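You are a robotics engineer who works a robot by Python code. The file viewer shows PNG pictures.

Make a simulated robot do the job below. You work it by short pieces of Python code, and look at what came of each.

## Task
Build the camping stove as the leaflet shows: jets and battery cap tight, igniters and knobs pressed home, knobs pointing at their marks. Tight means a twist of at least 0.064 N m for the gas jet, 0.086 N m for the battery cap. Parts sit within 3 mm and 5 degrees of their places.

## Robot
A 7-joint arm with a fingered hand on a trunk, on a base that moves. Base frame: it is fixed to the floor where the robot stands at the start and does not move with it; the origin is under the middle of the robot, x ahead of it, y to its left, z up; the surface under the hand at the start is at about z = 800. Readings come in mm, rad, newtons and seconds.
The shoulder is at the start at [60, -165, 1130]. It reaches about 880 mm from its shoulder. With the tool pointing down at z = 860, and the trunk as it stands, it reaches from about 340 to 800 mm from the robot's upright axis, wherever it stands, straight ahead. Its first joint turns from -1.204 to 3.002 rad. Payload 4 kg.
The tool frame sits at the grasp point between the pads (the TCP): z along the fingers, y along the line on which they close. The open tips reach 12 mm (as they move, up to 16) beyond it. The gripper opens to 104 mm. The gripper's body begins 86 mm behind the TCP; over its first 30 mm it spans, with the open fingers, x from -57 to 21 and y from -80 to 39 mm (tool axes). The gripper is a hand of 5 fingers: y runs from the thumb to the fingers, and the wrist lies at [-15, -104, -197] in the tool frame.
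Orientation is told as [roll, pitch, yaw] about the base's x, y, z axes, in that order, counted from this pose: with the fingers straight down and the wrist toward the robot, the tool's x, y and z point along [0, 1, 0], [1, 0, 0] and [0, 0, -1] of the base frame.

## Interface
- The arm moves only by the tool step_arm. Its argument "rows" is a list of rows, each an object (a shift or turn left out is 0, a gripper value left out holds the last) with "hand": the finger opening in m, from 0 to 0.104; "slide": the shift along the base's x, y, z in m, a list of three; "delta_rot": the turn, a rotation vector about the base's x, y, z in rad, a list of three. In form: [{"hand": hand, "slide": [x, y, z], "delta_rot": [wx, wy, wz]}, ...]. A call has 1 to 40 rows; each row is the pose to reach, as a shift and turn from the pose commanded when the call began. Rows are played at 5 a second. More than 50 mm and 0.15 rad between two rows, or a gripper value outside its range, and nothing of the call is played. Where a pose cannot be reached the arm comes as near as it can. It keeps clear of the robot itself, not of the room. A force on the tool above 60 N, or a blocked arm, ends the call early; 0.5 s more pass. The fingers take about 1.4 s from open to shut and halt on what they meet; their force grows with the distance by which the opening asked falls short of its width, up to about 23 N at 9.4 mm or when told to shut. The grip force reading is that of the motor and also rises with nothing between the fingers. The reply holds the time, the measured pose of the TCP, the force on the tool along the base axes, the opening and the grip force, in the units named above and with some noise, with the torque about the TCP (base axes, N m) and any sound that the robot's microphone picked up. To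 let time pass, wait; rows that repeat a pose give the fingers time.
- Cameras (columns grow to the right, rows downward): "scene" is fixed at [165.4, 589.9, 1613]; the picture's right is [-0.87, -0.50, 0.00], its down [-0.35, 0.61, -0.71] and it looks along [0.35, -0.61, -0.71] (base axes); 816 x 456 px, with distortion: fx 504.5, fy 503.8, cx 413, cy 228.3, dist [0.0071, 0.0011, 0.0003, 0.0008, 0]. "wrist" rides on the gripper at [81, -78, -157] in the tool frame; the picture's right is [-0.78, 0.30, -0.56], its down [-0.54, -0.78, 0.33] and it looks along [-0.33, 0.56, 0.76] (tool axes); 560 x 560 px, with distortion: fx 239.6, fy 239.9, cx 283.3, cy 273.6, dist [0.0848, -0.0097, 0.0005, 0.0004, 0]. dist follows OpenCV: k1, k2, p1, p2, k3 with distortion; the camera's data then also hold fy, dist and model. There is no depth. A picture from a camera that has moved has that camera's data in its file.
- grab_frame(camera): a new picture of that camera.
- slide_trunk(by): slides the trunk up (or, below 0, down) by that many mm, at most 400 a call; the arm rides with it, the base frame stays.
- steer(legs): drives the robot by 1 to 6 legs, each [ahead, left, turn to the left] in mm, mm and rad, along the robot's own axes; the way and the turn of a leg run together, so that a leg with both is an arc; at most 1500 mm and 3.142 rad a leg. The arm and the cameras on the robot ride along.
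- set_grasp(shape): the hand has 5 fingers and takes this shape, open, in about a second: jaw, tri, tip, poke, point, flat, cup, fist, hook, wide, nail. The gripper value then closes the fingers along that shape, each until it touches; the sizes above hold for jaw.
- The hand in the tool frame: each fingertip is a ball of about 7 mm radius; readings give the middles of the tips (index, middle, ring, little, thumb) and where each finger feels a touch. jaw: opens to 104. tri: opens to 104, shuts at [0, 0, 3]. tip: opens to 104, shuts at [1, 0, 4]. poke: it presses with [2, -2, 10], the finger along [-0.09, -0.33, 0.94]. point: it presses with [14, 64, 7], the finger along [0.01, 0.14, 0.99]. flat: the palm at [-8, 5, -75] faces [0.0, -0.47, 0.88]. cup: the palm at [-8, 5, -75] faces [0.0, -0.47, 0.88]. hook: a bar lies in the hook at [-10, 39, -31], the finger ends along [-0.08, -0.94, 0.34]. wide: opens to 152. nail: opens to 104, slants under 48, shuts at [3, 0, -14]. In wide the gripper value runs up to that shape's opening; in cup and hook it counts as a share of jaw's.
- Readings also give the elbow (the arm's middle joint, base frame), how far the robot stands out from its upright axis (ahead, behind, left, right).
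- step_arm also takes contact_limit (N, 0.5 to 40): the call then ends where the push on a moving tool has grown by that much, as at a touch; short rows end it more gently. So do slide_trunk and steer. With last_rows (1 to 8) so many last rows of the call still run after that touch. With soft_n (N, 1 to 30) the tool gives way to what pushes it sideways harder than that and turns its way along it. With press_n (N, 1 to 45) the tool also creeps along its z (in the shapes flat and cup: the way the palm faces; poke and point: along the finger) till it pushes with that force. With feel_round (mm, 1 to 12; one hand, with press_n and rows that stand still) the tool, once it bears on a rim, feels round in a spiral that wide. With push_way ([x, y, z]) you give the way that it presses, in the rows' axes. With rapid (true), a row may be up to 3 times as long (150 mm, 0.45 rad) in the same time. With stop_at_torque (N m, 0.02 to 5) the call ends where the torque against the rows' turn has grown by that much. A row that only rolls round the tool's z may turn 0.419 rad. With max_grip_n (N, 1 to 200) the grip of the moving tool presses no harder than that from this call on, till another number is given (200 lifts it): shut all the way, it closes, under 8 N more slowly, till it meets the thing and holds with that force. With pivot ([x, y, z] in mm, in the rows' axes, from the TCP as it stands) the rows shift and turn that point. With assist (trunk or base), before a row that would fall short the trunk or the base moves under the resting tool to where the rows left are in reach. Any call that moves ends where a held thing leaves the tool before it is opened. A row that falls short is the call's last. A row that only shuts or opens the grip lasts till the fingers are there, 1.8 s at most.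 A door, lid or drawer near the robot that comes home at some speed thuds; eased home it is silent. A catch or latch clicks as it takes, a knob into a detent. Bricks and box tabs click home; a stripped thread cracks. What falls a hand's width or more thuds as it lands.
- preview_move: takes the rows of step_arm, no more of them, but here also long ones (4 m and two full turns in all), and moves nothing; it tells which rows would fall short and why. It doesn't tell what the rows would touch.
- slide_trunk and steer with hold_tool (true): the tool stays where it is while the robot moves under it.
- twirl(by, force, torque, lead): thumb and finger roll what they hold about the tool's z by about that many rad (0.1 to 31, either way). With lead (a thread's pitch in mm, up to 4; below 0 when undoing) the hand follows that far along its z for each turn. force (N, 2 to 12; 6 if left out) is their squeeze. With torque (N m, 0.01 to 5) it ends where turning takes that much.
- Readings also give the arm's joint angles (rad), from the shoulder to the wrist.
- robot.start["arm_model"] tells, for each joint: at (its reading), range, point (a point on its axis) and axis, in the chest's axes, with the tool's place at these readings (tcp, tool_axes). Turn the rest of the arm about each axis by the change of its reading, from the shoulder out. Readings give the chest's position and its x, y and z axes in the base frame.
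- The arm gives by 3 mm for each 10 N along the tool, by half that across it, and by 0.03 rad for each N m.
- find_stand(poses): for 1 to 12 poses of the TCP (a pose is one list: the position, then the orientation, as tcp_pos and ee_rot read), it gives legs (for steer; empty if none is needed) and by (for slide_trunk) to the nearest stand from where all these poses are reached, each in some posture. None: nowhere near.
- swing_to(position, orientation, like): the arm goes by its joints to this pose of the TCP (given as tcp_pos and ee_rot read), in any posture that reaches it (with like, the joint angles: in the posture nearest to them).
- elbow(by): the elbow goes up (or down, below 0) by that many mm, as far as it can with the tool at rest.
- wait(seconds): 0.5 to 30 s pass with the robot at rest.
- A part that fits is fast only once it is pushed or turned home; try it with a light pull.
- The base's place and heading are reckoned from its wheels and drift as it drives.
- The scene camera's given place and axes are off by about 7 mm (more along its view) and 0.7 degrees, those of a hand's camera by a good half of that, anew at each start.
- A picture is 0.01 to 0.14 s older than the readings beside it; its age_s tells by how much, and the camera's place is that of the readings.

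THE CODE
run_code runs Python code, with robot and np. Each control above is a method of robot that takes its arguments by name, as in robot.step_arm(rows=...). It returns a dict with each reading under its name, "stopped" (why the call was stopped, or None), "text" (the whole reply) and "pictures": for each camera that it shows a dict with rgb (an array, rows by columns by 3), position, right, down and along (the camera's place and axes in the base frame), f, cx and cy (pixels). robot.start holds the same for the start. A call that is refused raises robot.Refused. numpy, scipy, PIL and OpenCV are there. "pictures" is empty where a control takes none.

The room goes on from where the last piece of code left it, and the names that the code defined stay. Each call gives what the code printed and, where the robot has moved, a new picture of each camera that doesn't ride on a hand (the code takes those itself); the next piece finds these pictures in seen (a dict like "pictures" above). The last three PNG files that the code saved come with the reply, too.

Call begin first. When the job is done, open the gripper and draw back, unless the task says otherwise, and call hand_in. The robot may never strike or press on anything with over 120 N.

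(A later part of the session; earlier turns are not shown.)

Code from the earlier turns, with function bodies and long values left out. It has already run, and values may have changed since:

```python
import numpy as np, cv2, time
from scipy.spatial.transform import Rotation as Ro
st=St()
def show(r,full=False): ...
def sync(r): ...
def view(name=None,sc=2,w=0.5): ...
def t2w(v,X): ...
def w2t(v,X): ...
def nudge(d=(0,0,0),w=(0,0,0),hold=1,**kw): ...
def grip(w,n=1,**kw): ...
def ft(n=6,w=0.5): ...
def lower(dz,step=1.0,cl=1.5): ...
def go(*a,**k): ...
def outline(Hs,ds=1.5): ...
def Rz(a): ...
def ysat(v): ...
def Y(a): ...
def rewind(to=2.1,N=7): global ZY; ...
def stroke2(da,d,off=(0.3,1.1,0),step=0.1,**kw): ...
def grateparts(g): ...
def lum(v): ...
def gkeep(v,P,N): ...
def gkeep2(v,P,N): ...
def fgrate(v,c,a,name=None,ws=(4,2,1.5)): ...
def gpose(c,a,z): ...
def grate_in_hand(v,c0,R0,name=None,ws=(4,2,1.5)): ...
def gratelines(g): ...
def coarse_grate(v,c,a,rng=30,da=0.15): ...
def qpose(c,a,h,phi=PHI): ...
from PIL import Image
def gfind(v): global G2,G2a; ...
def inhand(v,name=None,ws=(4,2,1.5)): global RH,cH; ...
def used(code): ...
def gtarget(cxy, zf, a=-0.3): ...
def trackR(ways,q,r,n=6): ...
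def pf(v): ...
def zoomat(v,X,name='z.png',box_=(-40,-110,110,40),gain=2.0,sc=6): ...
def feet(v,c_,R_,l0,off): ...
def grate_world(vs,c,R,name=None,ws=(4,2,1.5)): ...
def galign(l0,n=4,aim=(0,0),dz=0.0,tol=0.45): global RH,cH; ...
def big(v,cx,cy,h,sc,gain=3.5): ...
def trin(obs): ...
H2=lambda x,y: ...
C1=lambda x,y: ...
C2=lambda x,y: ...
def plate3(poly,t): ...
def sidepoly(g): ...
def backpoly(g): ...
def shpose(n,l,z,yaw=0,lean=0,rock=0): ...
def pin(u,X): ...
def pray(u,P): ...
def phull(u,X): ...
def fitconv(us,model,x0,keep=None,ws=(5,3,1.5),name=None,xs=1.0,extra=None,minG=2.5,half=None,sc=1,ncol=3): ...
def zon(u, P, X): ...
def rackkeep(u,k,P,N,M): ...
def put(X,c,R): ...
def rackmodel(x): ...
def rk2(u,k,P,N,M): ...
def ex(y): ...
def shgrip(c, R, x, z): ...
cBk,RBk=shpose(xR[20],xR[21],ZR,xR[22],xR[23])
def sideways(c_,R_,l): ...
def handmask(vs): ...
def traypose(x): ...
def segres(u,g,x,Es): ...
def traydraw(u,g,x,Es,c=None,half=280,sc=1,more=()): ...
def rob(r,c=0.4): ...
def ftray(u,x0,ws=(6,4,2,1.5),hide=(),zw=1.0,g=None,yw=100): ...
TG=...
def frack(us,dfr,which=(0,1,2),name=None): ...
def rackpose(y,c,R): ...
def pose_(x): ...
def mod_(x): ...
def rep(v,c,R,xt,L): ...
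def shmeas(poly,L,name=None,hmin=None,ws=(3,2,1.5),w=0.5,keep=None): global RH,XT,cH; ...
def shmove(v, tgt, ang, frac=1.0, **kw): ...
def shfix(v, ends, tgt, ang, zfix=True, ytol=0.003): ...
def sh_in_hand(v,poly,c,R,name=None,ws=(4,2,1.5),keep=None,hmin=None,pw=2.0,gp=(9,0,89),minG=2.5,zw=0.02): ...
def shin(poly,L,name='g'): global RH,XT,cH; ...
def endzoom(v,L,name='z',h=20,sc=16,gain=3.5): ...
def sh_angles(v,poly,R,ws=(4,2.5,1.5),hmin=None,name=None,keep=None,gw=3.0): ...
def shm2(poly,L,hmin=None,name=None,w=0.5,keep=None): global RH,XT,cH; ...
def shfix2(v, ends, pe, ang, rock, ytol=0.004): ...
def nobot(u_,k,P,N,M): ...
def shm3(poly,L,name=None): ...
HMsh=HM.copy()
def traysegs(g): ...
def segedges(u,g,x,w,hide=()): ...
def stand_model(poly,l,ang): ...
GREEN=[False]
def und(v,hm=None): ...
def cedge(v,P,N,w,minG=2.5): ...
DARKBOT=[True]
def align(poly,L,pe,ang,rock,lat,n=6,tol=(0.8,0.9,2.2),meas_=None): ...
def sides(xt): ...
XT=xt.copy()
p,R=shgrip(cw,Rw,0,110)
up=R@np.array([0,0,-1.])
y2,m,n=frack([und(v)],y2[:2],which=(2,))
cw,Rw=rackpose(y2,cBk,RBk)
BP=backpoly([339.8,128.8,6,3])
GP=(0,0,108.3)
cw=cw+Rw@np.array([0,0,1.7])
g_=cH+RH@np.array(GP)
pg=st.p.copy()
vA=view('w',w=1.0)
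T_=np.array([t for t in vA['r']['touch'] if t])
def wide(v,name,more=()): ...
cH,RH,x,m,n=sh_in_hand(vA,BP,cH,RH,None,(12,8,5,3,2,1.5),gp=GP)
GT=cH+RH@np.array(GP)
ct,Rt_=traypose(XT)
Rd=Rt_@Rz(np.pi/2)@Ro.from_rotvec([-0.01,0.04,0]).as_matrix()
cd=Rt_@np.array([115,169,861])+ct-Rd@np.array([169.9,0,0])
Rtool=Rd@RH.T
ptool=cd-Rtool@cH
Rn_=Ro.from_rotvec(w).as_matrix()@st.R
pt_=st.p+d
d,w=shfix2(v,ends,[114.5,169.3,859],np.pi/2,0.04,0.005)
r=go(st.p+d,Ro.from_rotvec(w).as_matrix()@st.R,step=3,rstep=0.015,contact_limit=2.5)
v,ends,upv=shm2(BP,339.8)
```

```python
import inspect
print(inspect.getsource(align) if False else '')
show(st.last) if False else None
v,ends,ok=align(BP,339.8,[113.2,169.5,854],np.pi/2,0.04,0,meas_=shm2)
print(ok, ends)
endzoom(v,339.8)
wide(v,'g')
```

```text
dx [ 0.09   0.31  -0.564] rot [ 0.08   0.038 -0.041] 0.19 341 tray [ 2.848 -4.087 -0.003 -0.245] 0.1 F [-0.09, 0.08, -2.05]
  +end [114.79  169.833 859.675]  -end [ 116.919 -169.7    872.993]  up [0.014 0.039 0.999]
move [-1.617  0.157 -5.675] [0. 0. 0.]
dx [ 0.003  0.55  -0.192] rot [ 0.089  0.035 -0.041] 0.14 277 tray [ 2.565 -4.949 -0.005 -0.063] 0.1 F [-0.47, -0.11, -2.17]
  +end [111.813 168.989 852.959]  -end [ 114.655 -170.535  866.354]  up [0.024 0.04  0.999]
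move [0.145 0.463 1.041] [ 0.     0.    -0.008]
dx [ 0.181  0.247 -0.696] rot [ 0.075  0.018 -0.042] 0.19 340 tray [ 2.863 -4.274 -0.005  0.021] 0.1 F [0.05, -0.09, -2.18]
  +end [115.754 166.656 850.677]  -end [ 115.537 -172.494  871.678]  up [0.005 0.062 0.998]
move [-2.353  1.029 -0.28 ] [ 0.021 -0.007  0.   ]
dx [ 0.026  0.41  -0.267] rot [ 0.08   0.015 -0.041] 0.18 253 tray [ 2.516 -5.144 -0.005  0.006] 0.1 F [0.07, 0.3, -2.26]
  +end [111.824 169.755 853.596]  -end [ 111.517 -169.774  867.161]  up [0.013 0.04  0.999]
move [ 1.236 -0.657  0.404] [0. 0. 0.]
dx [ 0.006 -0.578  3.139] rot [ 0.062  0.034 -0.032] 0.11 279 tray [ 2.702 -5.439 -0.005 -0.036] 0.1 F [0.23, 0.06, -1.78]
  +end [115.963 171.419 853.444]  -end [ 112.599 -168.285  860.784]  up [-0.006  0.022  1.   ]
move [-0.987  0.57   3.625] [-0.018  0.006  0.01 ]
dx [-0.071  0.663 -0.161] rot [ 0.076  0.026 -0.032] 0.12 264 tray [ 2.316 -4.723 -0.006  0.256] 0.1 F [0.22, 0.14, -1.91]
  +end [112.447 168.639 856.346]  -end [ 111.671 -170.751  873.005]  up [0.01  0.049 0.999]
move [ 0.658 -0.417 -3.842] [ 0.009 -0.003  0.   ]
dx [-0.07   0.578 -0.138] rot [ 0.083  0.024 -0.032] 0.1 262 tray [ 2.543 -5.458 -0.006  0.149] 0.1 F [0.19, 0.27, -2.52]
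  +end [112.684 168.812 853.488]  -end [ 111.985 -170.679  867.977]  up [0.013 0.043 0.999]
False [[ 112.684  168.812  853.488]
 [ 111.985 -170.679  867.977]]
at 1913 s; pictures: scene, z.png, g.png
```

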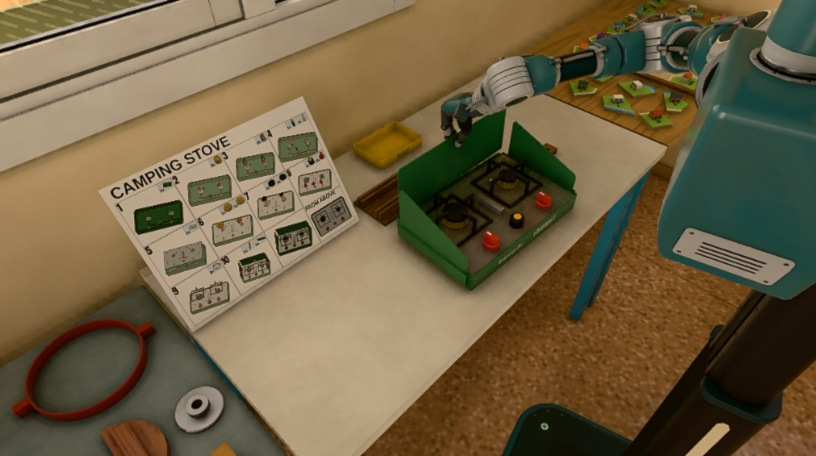

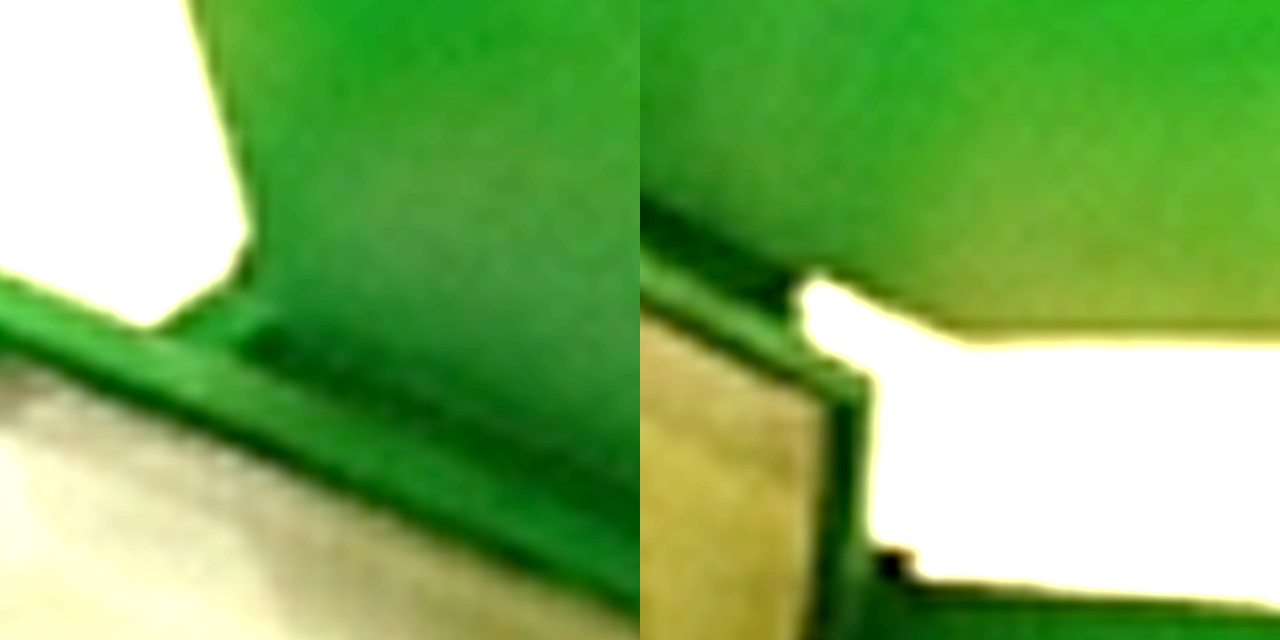

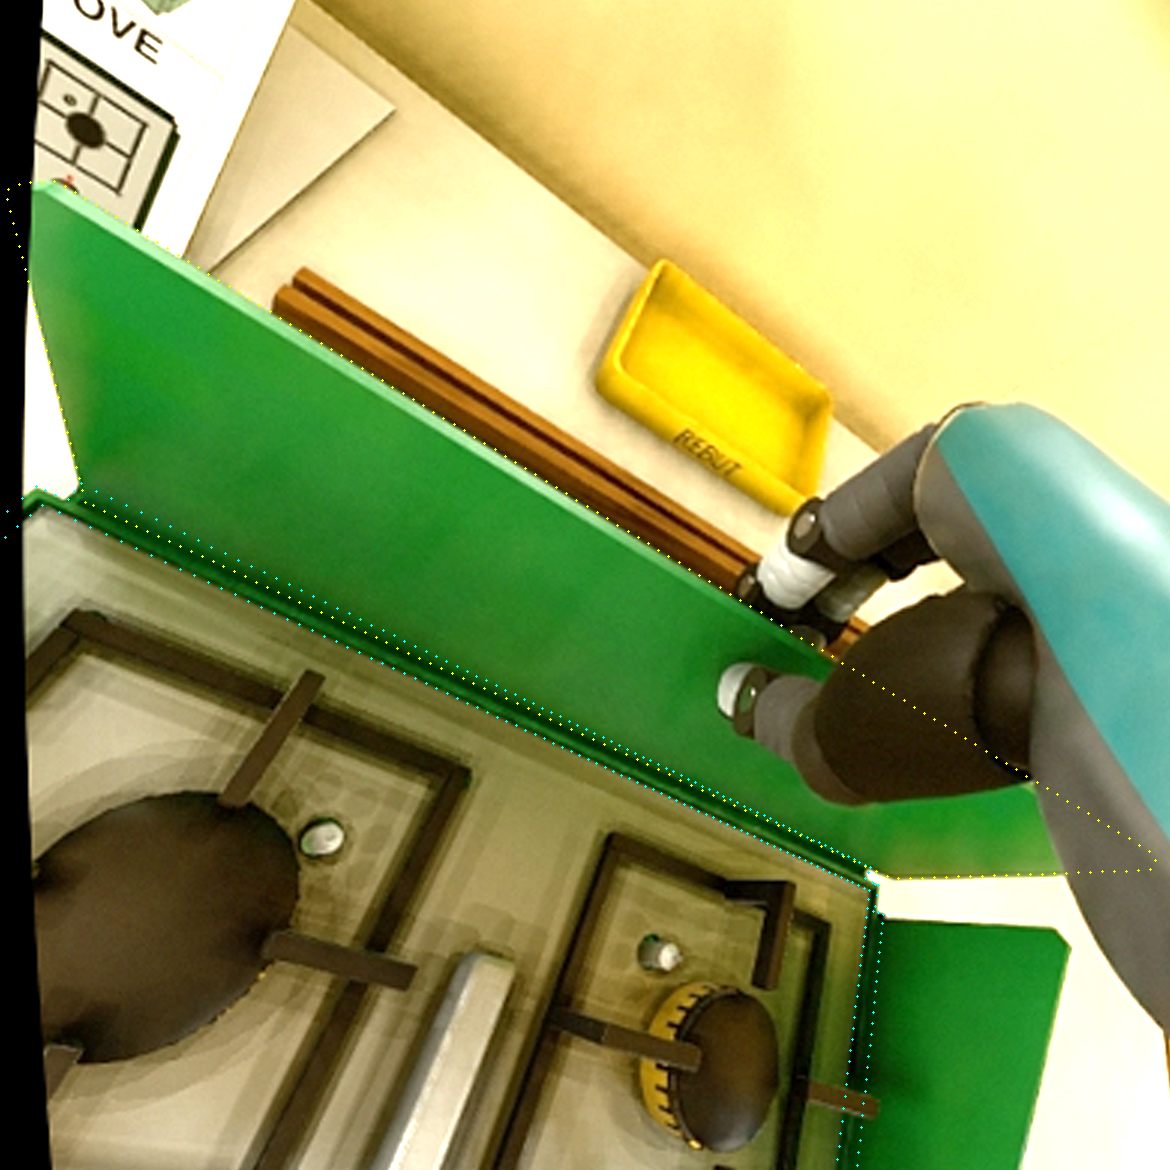

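```python
sync(st.last)
r=lower(ends[0][2]-843.5,step=1.6,cl=2.5)
v,ends,upv=shm3(BP,339.8,'w')
endzoom(v,339.8)
wide(v,'g')
```

```text
[533.4, -257.7, 958.7] [0.7, -0.2, -2.4] None
dx [-0.03   0.243 -0.068] rot [ 0.069  0.024 -0.051] 0.15 233 tray [ 2.23  -5.274 -0.004 -0.328] 0.1 F [0.23, 0.0, -1.77]
  +end [112.389 168.417 842.781]  -end [ 118.008 -171.019  857.455]  up [-0.002  0.043  0.999]
at 1916 s; pictures: scene, w.png, z.png, g.png
```

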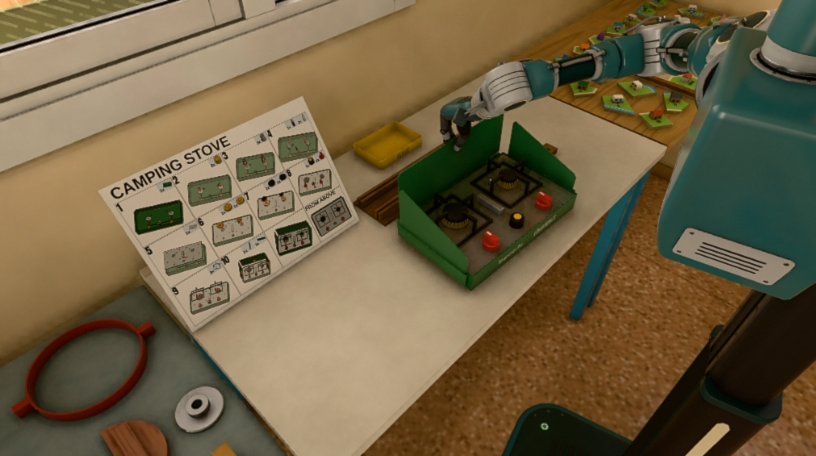

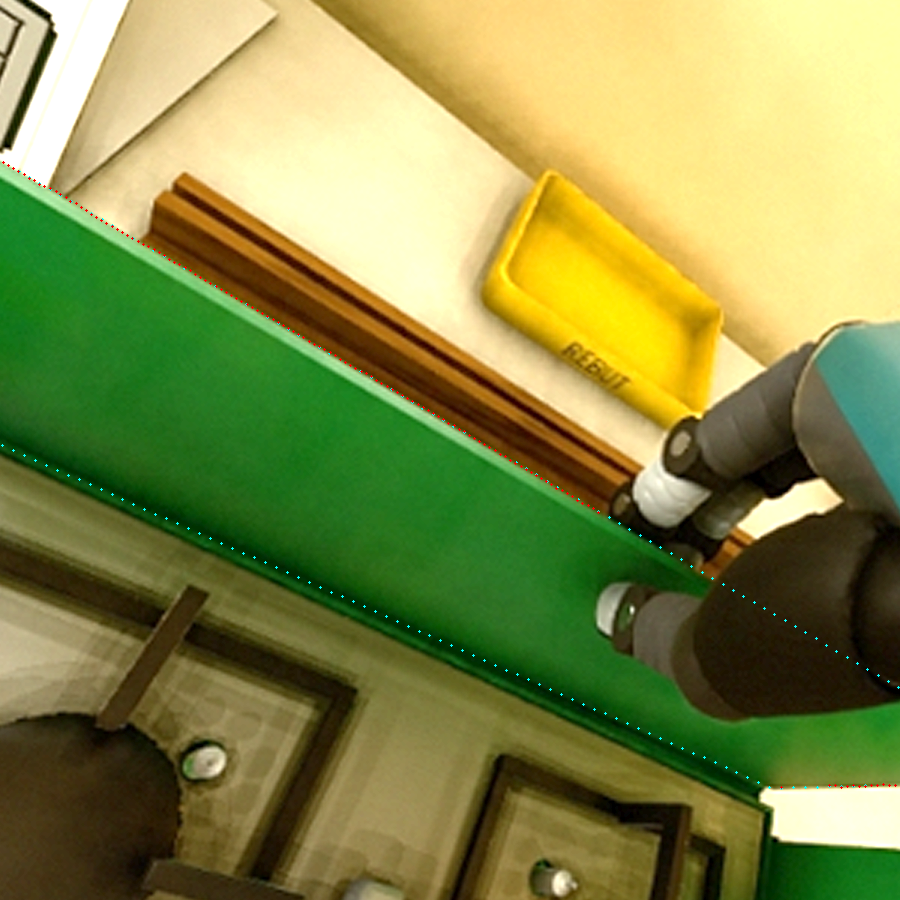

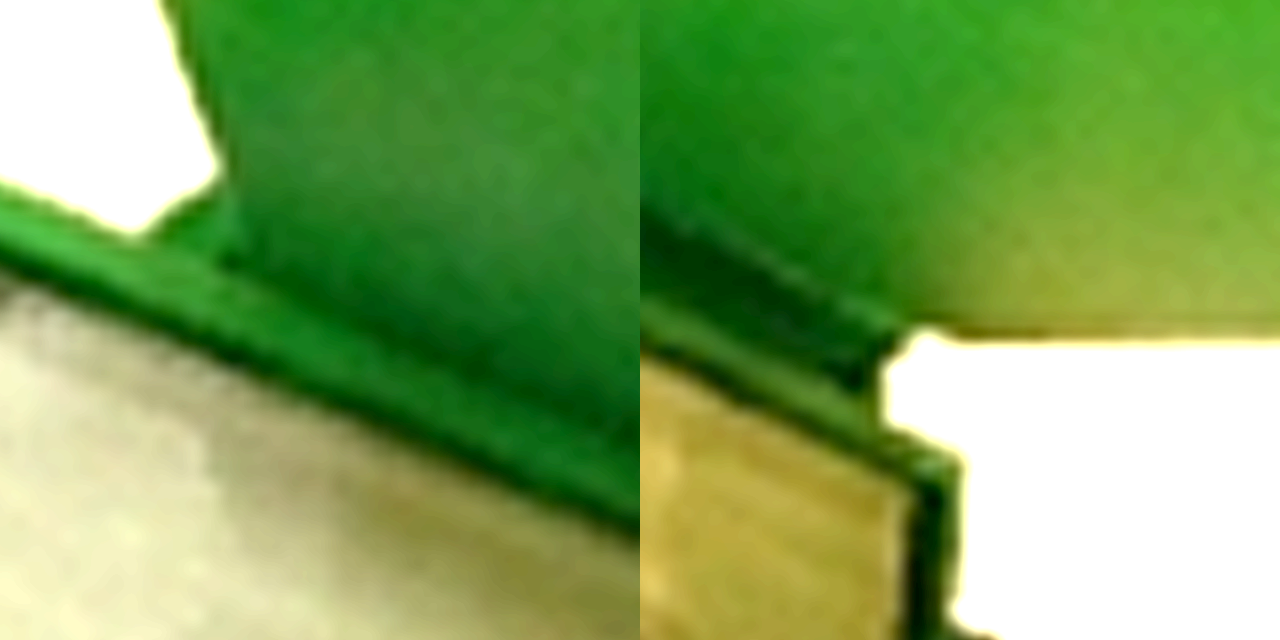

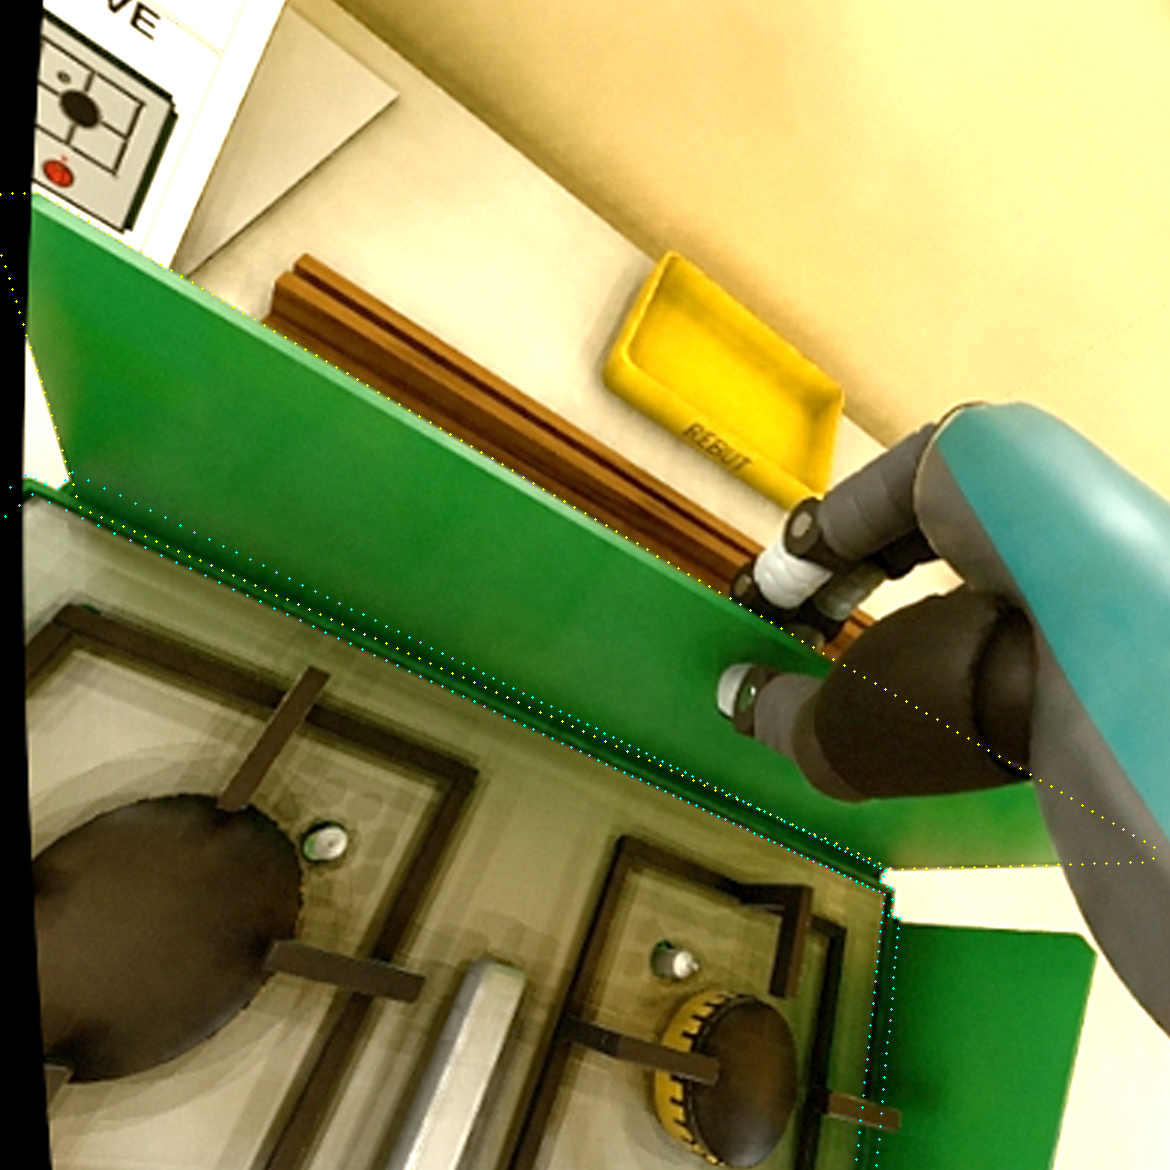

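```python
E=[]
for i in range(3):
    v,e1,upv=shm3(BP,339.8,'w'); E.append(e1)
v,e2,upv=shm2(BP,339.8,5,'w')
print(np.mean(E,0))
print(ft(3))
import dis
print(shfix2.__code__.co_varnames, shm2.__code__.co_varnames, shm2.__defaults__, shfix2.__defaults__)
```

```text
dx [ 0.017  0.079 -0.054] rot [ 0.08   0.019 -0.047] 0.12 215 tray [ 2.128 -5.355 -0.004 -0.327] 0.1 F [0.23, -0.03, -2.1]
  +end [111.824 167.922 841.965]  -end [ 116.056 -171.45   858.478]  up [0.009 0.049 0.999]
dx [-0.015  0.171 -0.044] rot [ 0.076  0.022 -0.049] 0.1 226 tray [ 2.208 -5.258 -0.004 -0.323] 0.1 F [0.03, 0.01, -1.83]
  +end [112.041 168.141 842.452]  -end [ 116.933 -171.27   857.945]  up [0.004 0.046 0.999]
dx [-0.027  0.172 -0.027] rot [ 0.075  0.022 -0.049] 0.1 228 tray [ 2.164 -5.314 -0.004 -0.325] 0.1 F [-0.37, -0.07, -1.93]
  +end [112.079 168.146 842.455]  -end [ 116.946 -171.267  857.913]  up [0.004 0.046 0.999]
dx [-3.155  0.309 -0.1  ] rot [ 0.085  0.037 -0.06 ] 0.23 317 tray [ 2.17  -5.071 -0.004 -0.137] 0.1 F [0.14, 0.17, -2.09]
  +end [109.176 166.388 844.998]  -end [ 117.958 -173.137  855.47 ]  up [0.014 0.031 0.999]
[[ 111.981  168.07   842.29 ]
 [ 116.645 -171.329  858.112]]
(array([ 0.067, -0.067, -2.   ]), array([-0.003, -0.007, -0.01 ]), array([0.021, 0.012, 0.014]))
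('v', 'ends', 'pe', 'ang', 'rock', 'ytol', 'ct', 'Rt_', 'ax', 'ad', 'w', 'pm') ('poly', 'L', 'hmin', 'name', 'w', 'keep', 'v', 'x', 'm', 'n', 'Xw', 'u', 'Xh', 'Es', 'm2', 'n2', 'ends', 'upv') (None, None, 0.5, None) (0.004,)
at 1919 s; pictures: scene, w.png
```

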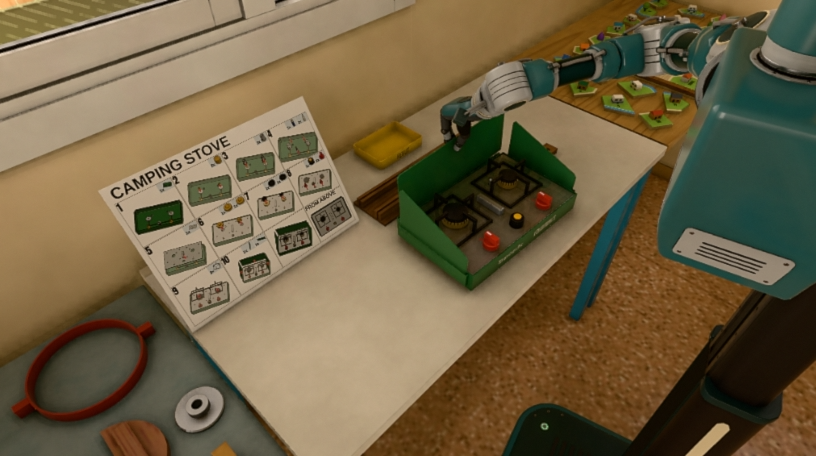

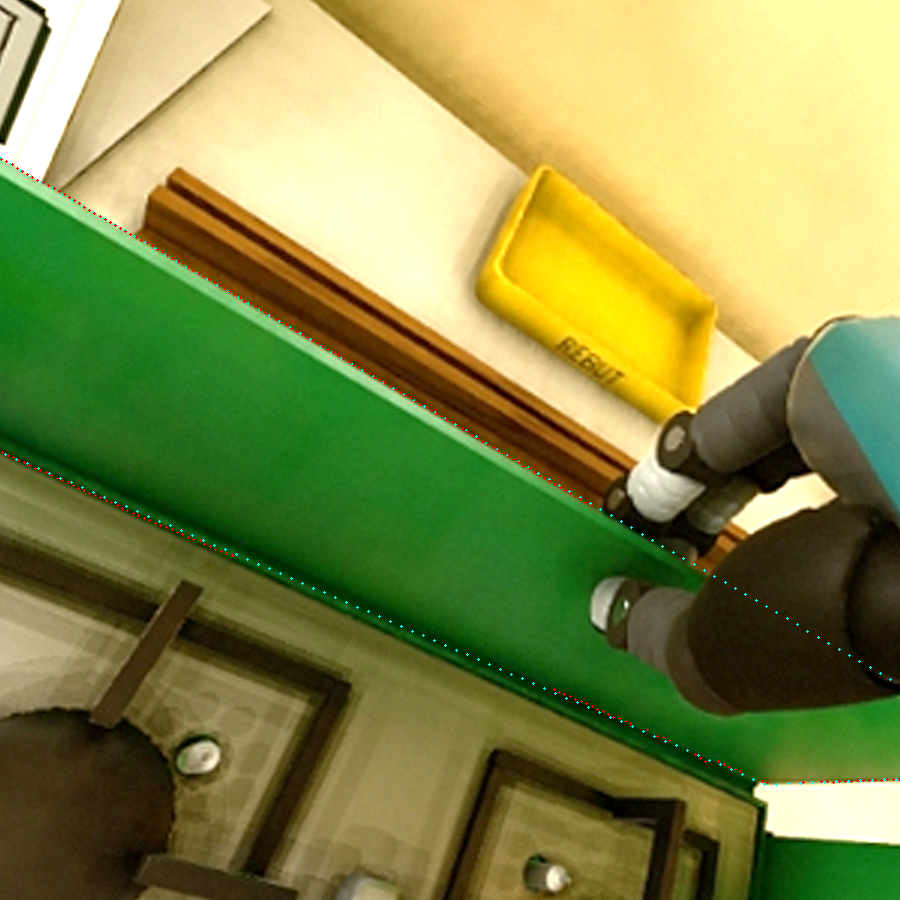

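```python
ends=np.mean(E,0)
sync(st.last)
d,w=shfix2(v,ends,[112.2,170.2,842.3],np.pi/2,0.042,0.004)
print(d,w)
r=go(st.p+d,rotvec(w)@st.R,step=1,rstep=0.008,contact_limit=2.5)
E=[]
for i in range(2):
    v,e1,upv=shm3(BP,339.8,'w'); E.append(e1)
ends=np.mean(E,0)
endzoom(v,339.8)
```

```text
[-1.492  2.108 -0.75 ] [ 0.004 -0.001 -0.014]
Traceback (most recent call last):
  File "code294", line 5, in <module>
    r=go(st.p+d,rotvec(w)@st.R,step=1,rstep=0.008,contact_limit=2.5)
                ^^^^^^
NameError: name 'rotvec' is not defined
at 1919 s; pictures: none, as the robot has not moved
```

```python
from scipy.spatial.transform import Rotation as _Ro
def rotvec(w): return _Ro.from_rotvec(np.asarray(w,float)).as_matrix()
print(type(st.R), st.R.shape if hasattr(st.R,'shape') else None)
r=go(st.p+d,rotvec(w)@st.R,step=1,rstep=0.008,contact_limit=2.5)
E=[]
for i in range(2):
    v,e1,upv=shm3(BP,339.8,'w'); E.append(e1)
ends=np.mean(E,0)
endzoom(v,339.8)
```

```text
<class 'numpy.ndarray'> (3, 3)
t=1920.2 pos=[532.4, -256.4, 958.6] rot=[-0.065, -0.072, -0.343] F=[-0.1, -0.1, -1.8] T=[-0.03, 0.01, -0.02] w=0.1 gf=11.7 stop=None touch: [[7.5, 1.2, 3.9], [-9.0, 0.9, 3.6], -, -, [-0.2, -1.7, 3.1]] | joints allow a turn about the tool's z of: [1.745, -4.014]
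dx [-0.084  0.078  0.069] rot [ 0.073 -0.005 -0.039] 0.1 238 tray [ 2.524 -5.757 -0.005 -0.133] 0.1 F [-0.23, 0.08, -1.58]
  +end [112.871 166.506 837.731]  -end [ 111.317 -172.445  861.692]  up [0.004 0.07  0.998]
dx [-0.117  0.168  0.044] rot [ 0.069 -0.003 -0.04 ] 0.11 244 tray [ 2.437 -5.844 -0.005 -0.093] 0.1 F [0.13, 0.07, -1.73]
  +end [113.278 166.751 838.08 ]  -end [ 112.111 -172.238  861.508]  up [-0.     0.069  0.998]
at 1921 s; pictures: scene, w.png, z.png
```

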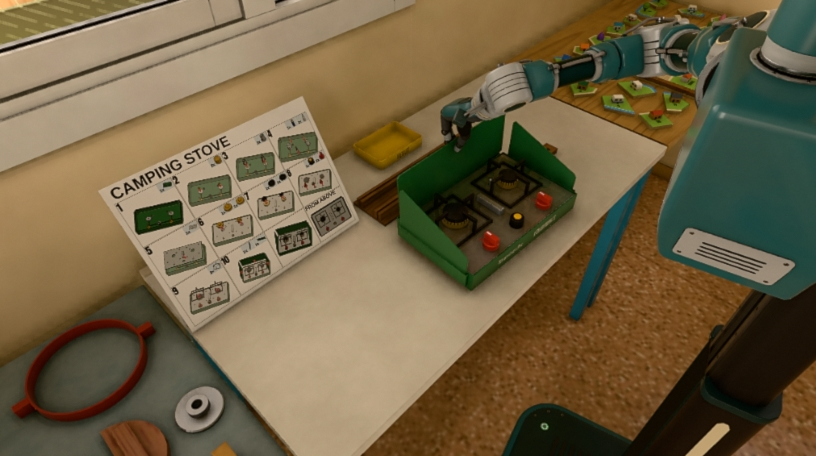

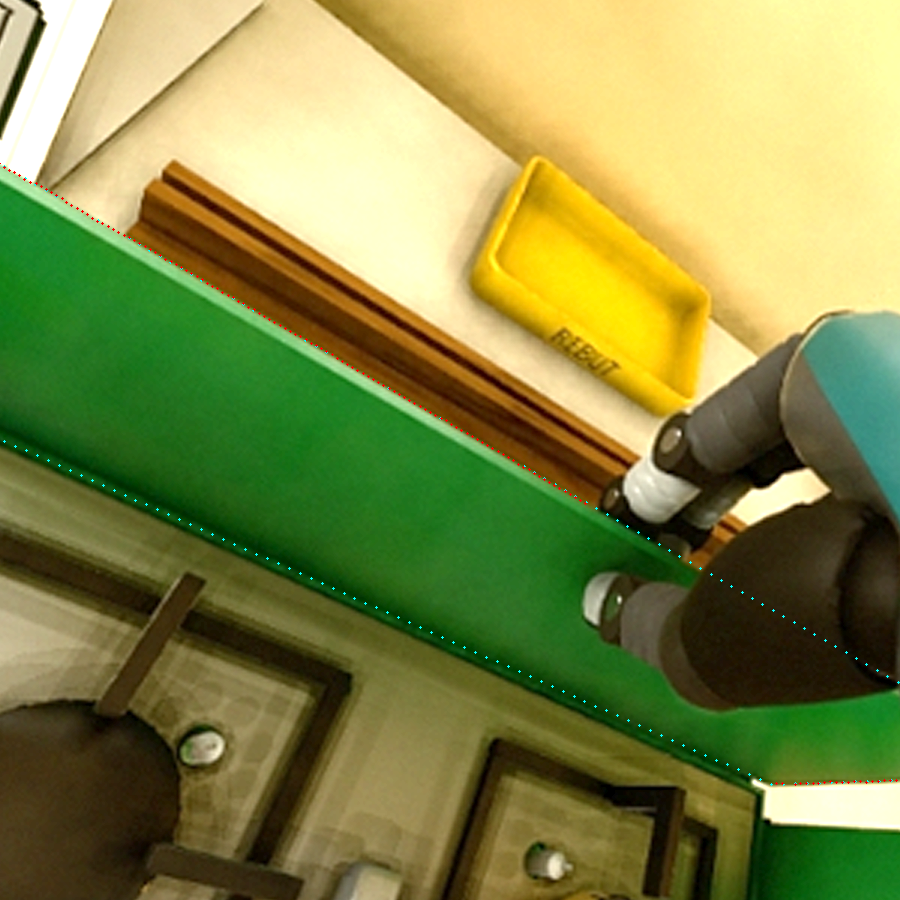

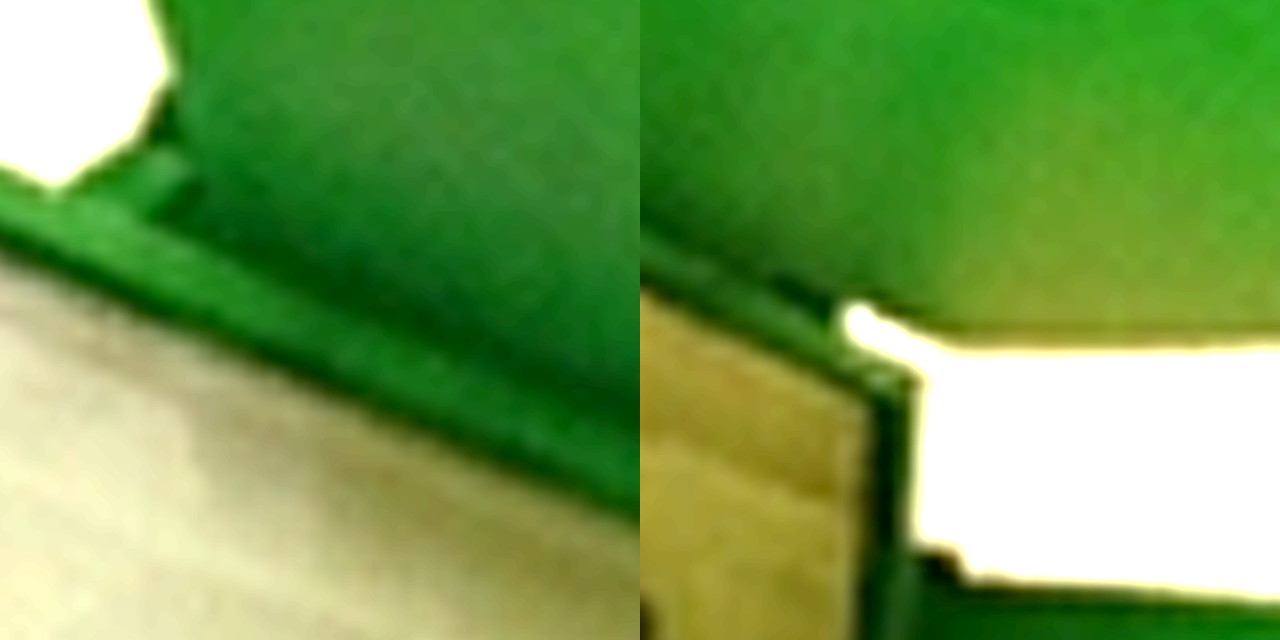

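```python
sync(st.last)
d,w=shfix2(v,ends,[112.8,170.0,839],np.pi/2,0.04,0.008)
print(d,w)
r=go(st.p+d,rotvec(w)@st.R,step=1,rstep=0.008,contact_limit=2.5)
E=[]
for i in range(2):
    v,e1,upv=shm3(BP,339.8,'w'); E.append(e1)
ends=np.mean(E,0)
endzoom(v,339.8)
```

```text
[-0.315 -0.085 -3.794] [ 0.028 -0.009  0.   ]
t=1922.4 pos=[532.6, -254.3, 956.0] rot=[-0.031, -0.071, -0.355] F=[0.8, -0.3, -1.8] T=[0.05, 0.0, 0.02] w=0.1 gf=11.6 stop=None touch: [[8.0, 0.8, 4.1], [-9.0, 1.0, 4.2], -, -, [0.3, -2.2, 2.9]] | joints allow a turn about the tool's z of: [1.745, -4.014]
dx [-0.056 -0.011  0.077] rot [ 0.064 -0.01  -0.049] 0.09 239 tray [ 2.324 -4.648 -0.005  0.206] 0.1 F [0.17, -0.19, -2.11]
  +end [113.139 170.37  839.641]  -end [ 112.085 -169.114  854.237]  up [-0.006  0.043  0.999]
dx [-0.017 -0.077  0.051] rot [ 0.067 -0.012 -0.048] 0.09 219 tray [ 2.308 -4.755 -0.005  0.175] 0.1 F [-0.01, 0.1, -2.4]
  +end [112.828 170.223 839.376]  -end [ 111.489 -169.236  854.528]  up [-0.002  0.045  0.999]
at 1923 s; pictures: scene, w.png, z.png
```

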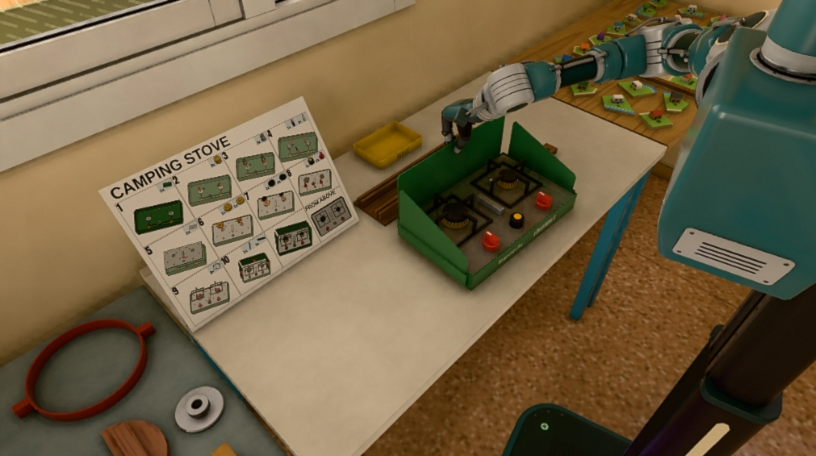

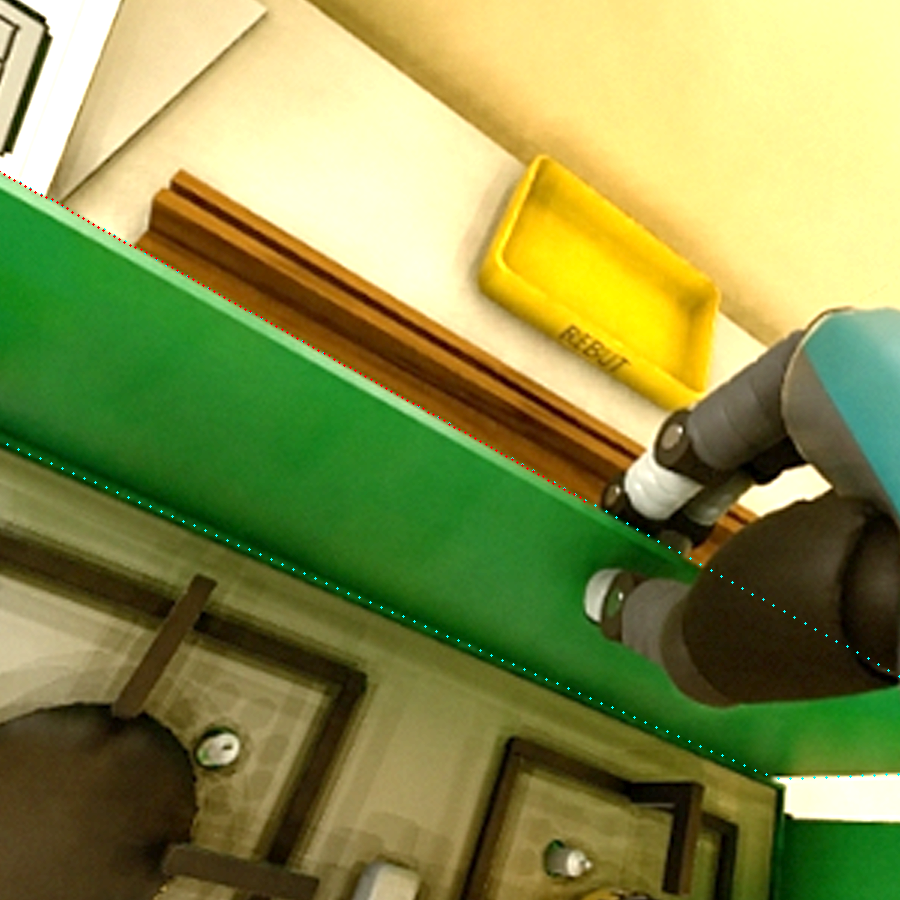

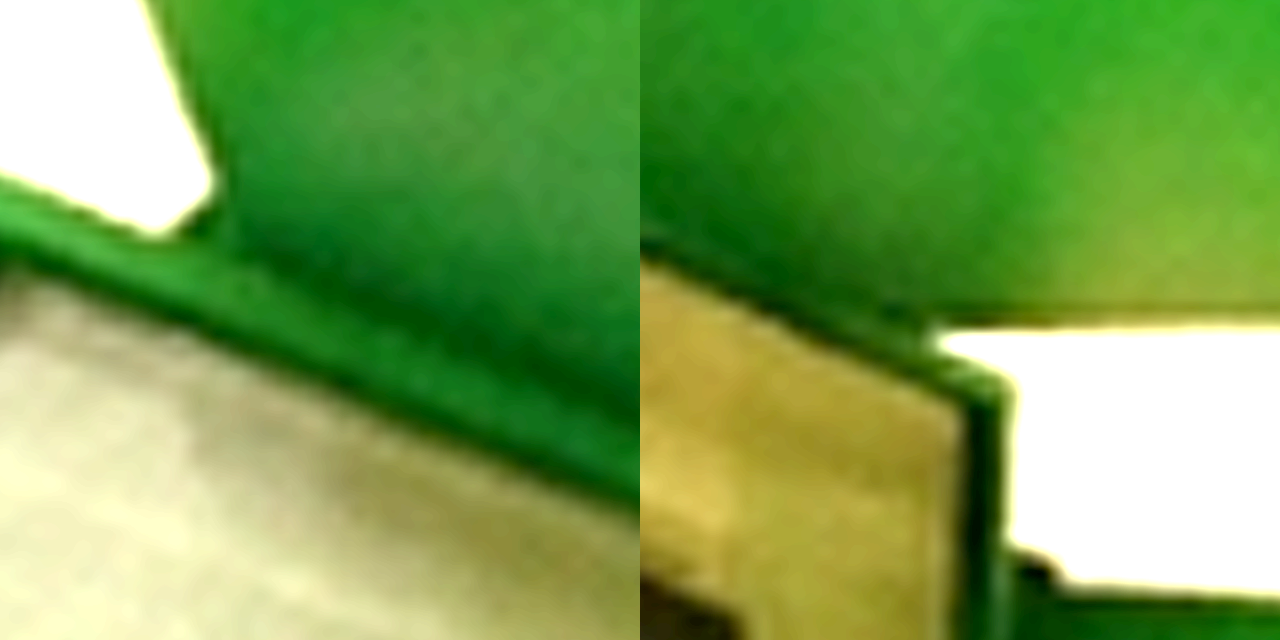

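```python
sync(st.last)
d,w=shfix2(v,ends,[113.0,170.1,839],np.pi/2,0.0,0.008)
print(d,w)
r=go(st.p+d,rotvec(w)@st.R,step=1,rstep=0.008,contact_limit=2.5)
E=[]
for i in range(2):
    v,e1,upv=shm3(BP,339.8,'w'); E.append(e1)
ends=np.mean(E,0)
endzoom(v,339.8)
```

```text
[-1.538 -4.935 -7.867] [ 0.042 -0.013  0.   ]
t=1925.9 pos=[530.5, -260.4, 946.5] rot=[0.014, -0.068, -0.354] F=[0.8, -0.9, -2.4] T=[-0.02, -0.02, 0.03] w=0.1 gf=12.0 stop=None touch: [[8.5, 0.9, 4.4], [-8.7, 1.3, 4.0], -, -, [-0.9, -1.7, 3.3]] | joints allow a turn about the tool's z of: [1.745, -4.014]
dx [-0.021 -0.093  0.06 ] rot [ 0.065 -0.02  -0.05 ] 0.09 218 tray [ 3.482 -4.886 -0.004 -0.346] 0.1 F [0.14, -0.23, -1.77]
  +end [111.869 168.938 836.365]  -end [ 111.703 -170.854  838.593]  up [-0.003  0.007  1.   ]
dx [ 0.014  0.064 -0.043] rot [ 0.071 -0.006 -0.049] 0.09 218 tray [ 3.518 -4.9   -0.004 -0.34 ] 0.1 F [-0.08, 0.24, -2.31]
  +end [111.587 170.427 838.756]  -end [ 111.163 -169.364  836.425]  up [ 0.002 -0.007  1.   ]
at 1927 s; pictures: scene, w.png, z.png
```

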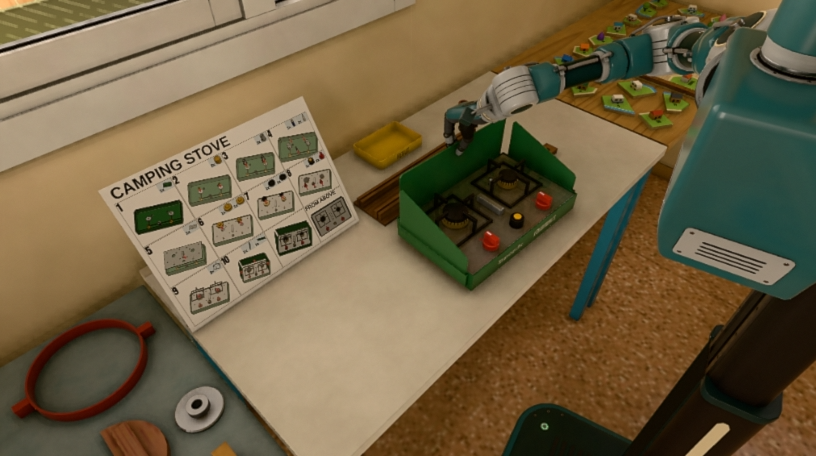

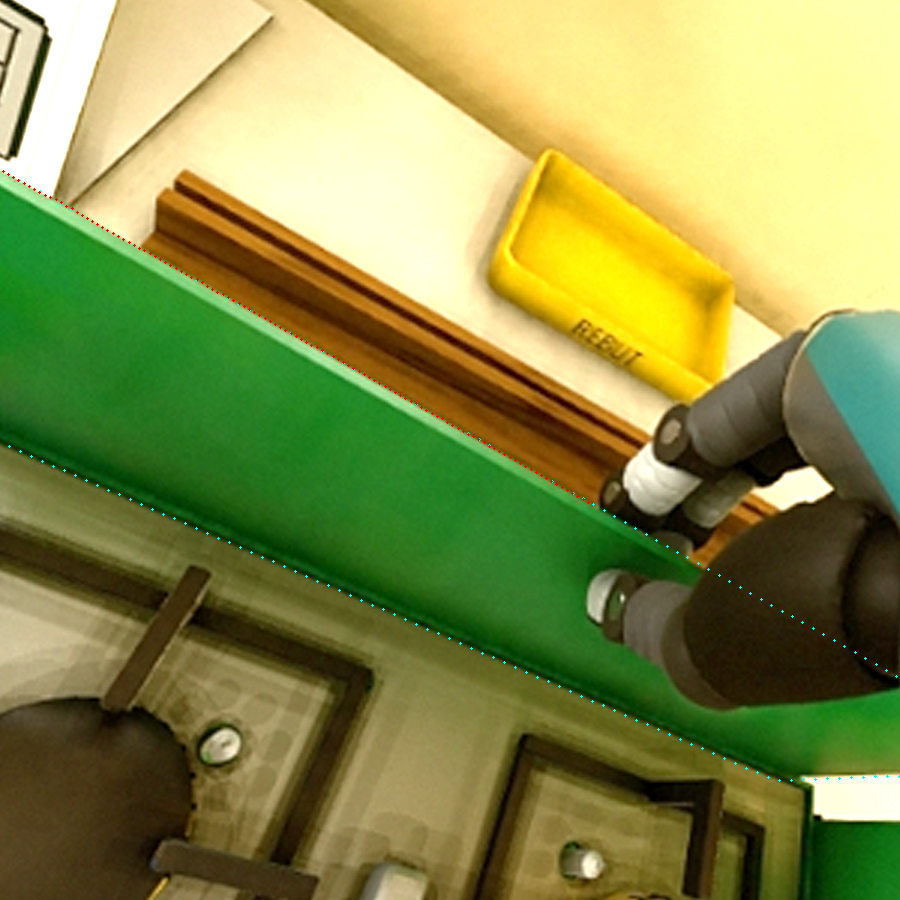

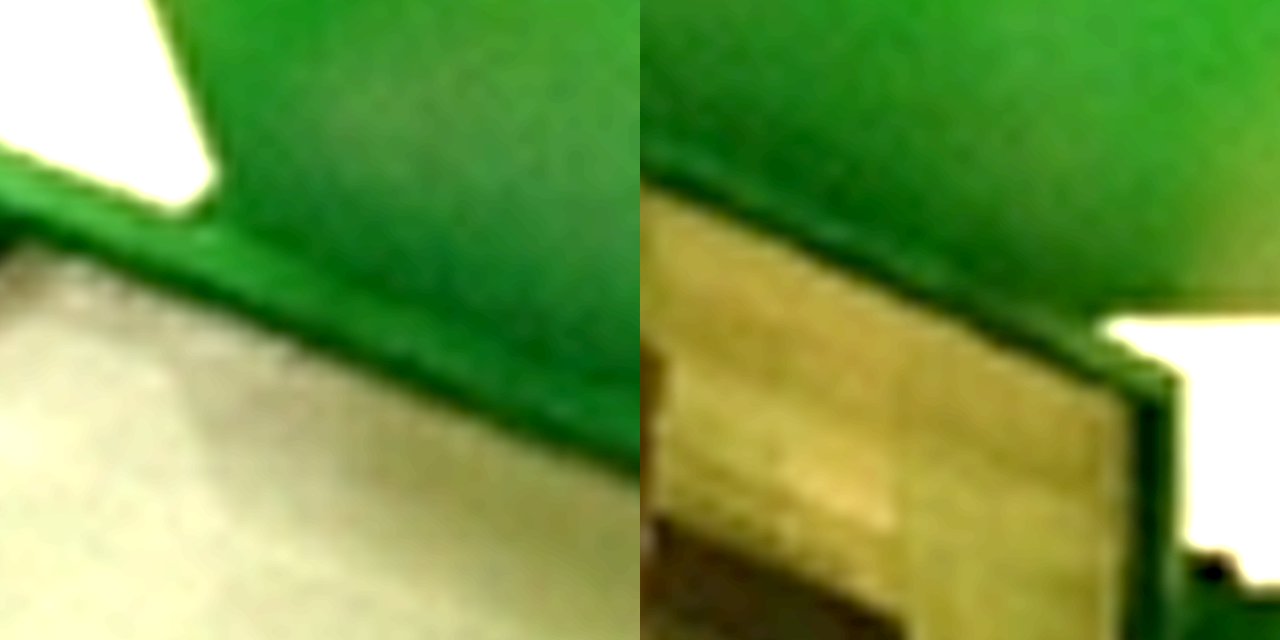

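```python
sync(st.last)
r=lower(22,step=1.5,cl=2.4)
print(ft(2))
E=[]
for i in range(2):
    v,e1,upv=shm3(BP,339.8,'w'); E.append(e1)
ends=np.mean(E,0)
wide(v,'g')
```

```text
t=1930.2 pos=[530.6, -259.4, 931.3] rot=[0.014, -0.068, -0.356] F=[0.8, -0.2, -0.7] T=[-0.04, -0.01, -0.03] w=0.1 gf=12.6 stop=stopped in row 13: the force on the tool changed by as much as was asked; the commanded pose now lies on the row's line, as far along as the tool got touch: [[9.1, 1.2, 2.5], [-9.1, 0.8, 3.1], -, -, [0.0, -2.5, 3.0]] | joints allow a turn about the tool's z of: [1.92, -4.014] | stopped in row 13: the force on the tool changed by as much as was asked; the commanded pose now lies on the row's line, as far along as the tool got
[530.6, -259.4, 931.3] [0.8, -0.2, -0.7] stopped in row 13: the force on the tool changed by as much as was asked; the commanded pose now lies on the row's line, as far along as the tool got
(array([ 0.55,  0.65, -1.3 ]), array([-0.01 , -0.015,  0.025]), array([0.   , 0.025, 0.005]))
dx [-0.008 -0.033  0.021] rot [ 0.057 -0.014 -0.052] 0.09 213 tray [ 2.163 -4.893 -0.005  0.491] 0.1 F [0.06, 0.41, -0.74]
  +end [112.571 170.475 821.026]  -end [ 113.125 -169.325  821.55 ]  up [-0.012  0.002  1.   ]
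dx [-0.007 -0.033  0.021] rot [ 0.057 -0.014 -0.052] 0.09 213 tray [ 2.207 -4.882 -0.005  0.372] 0.1 F [-0.06, 0.1, 0.12]
  +end [112.513 170.387 821.207]  -end [ 112.985 -169.412  821.802]  up [-0.012  0.002  1.   ]
at 1932 s; pictures: scene, w.png, g.png
```

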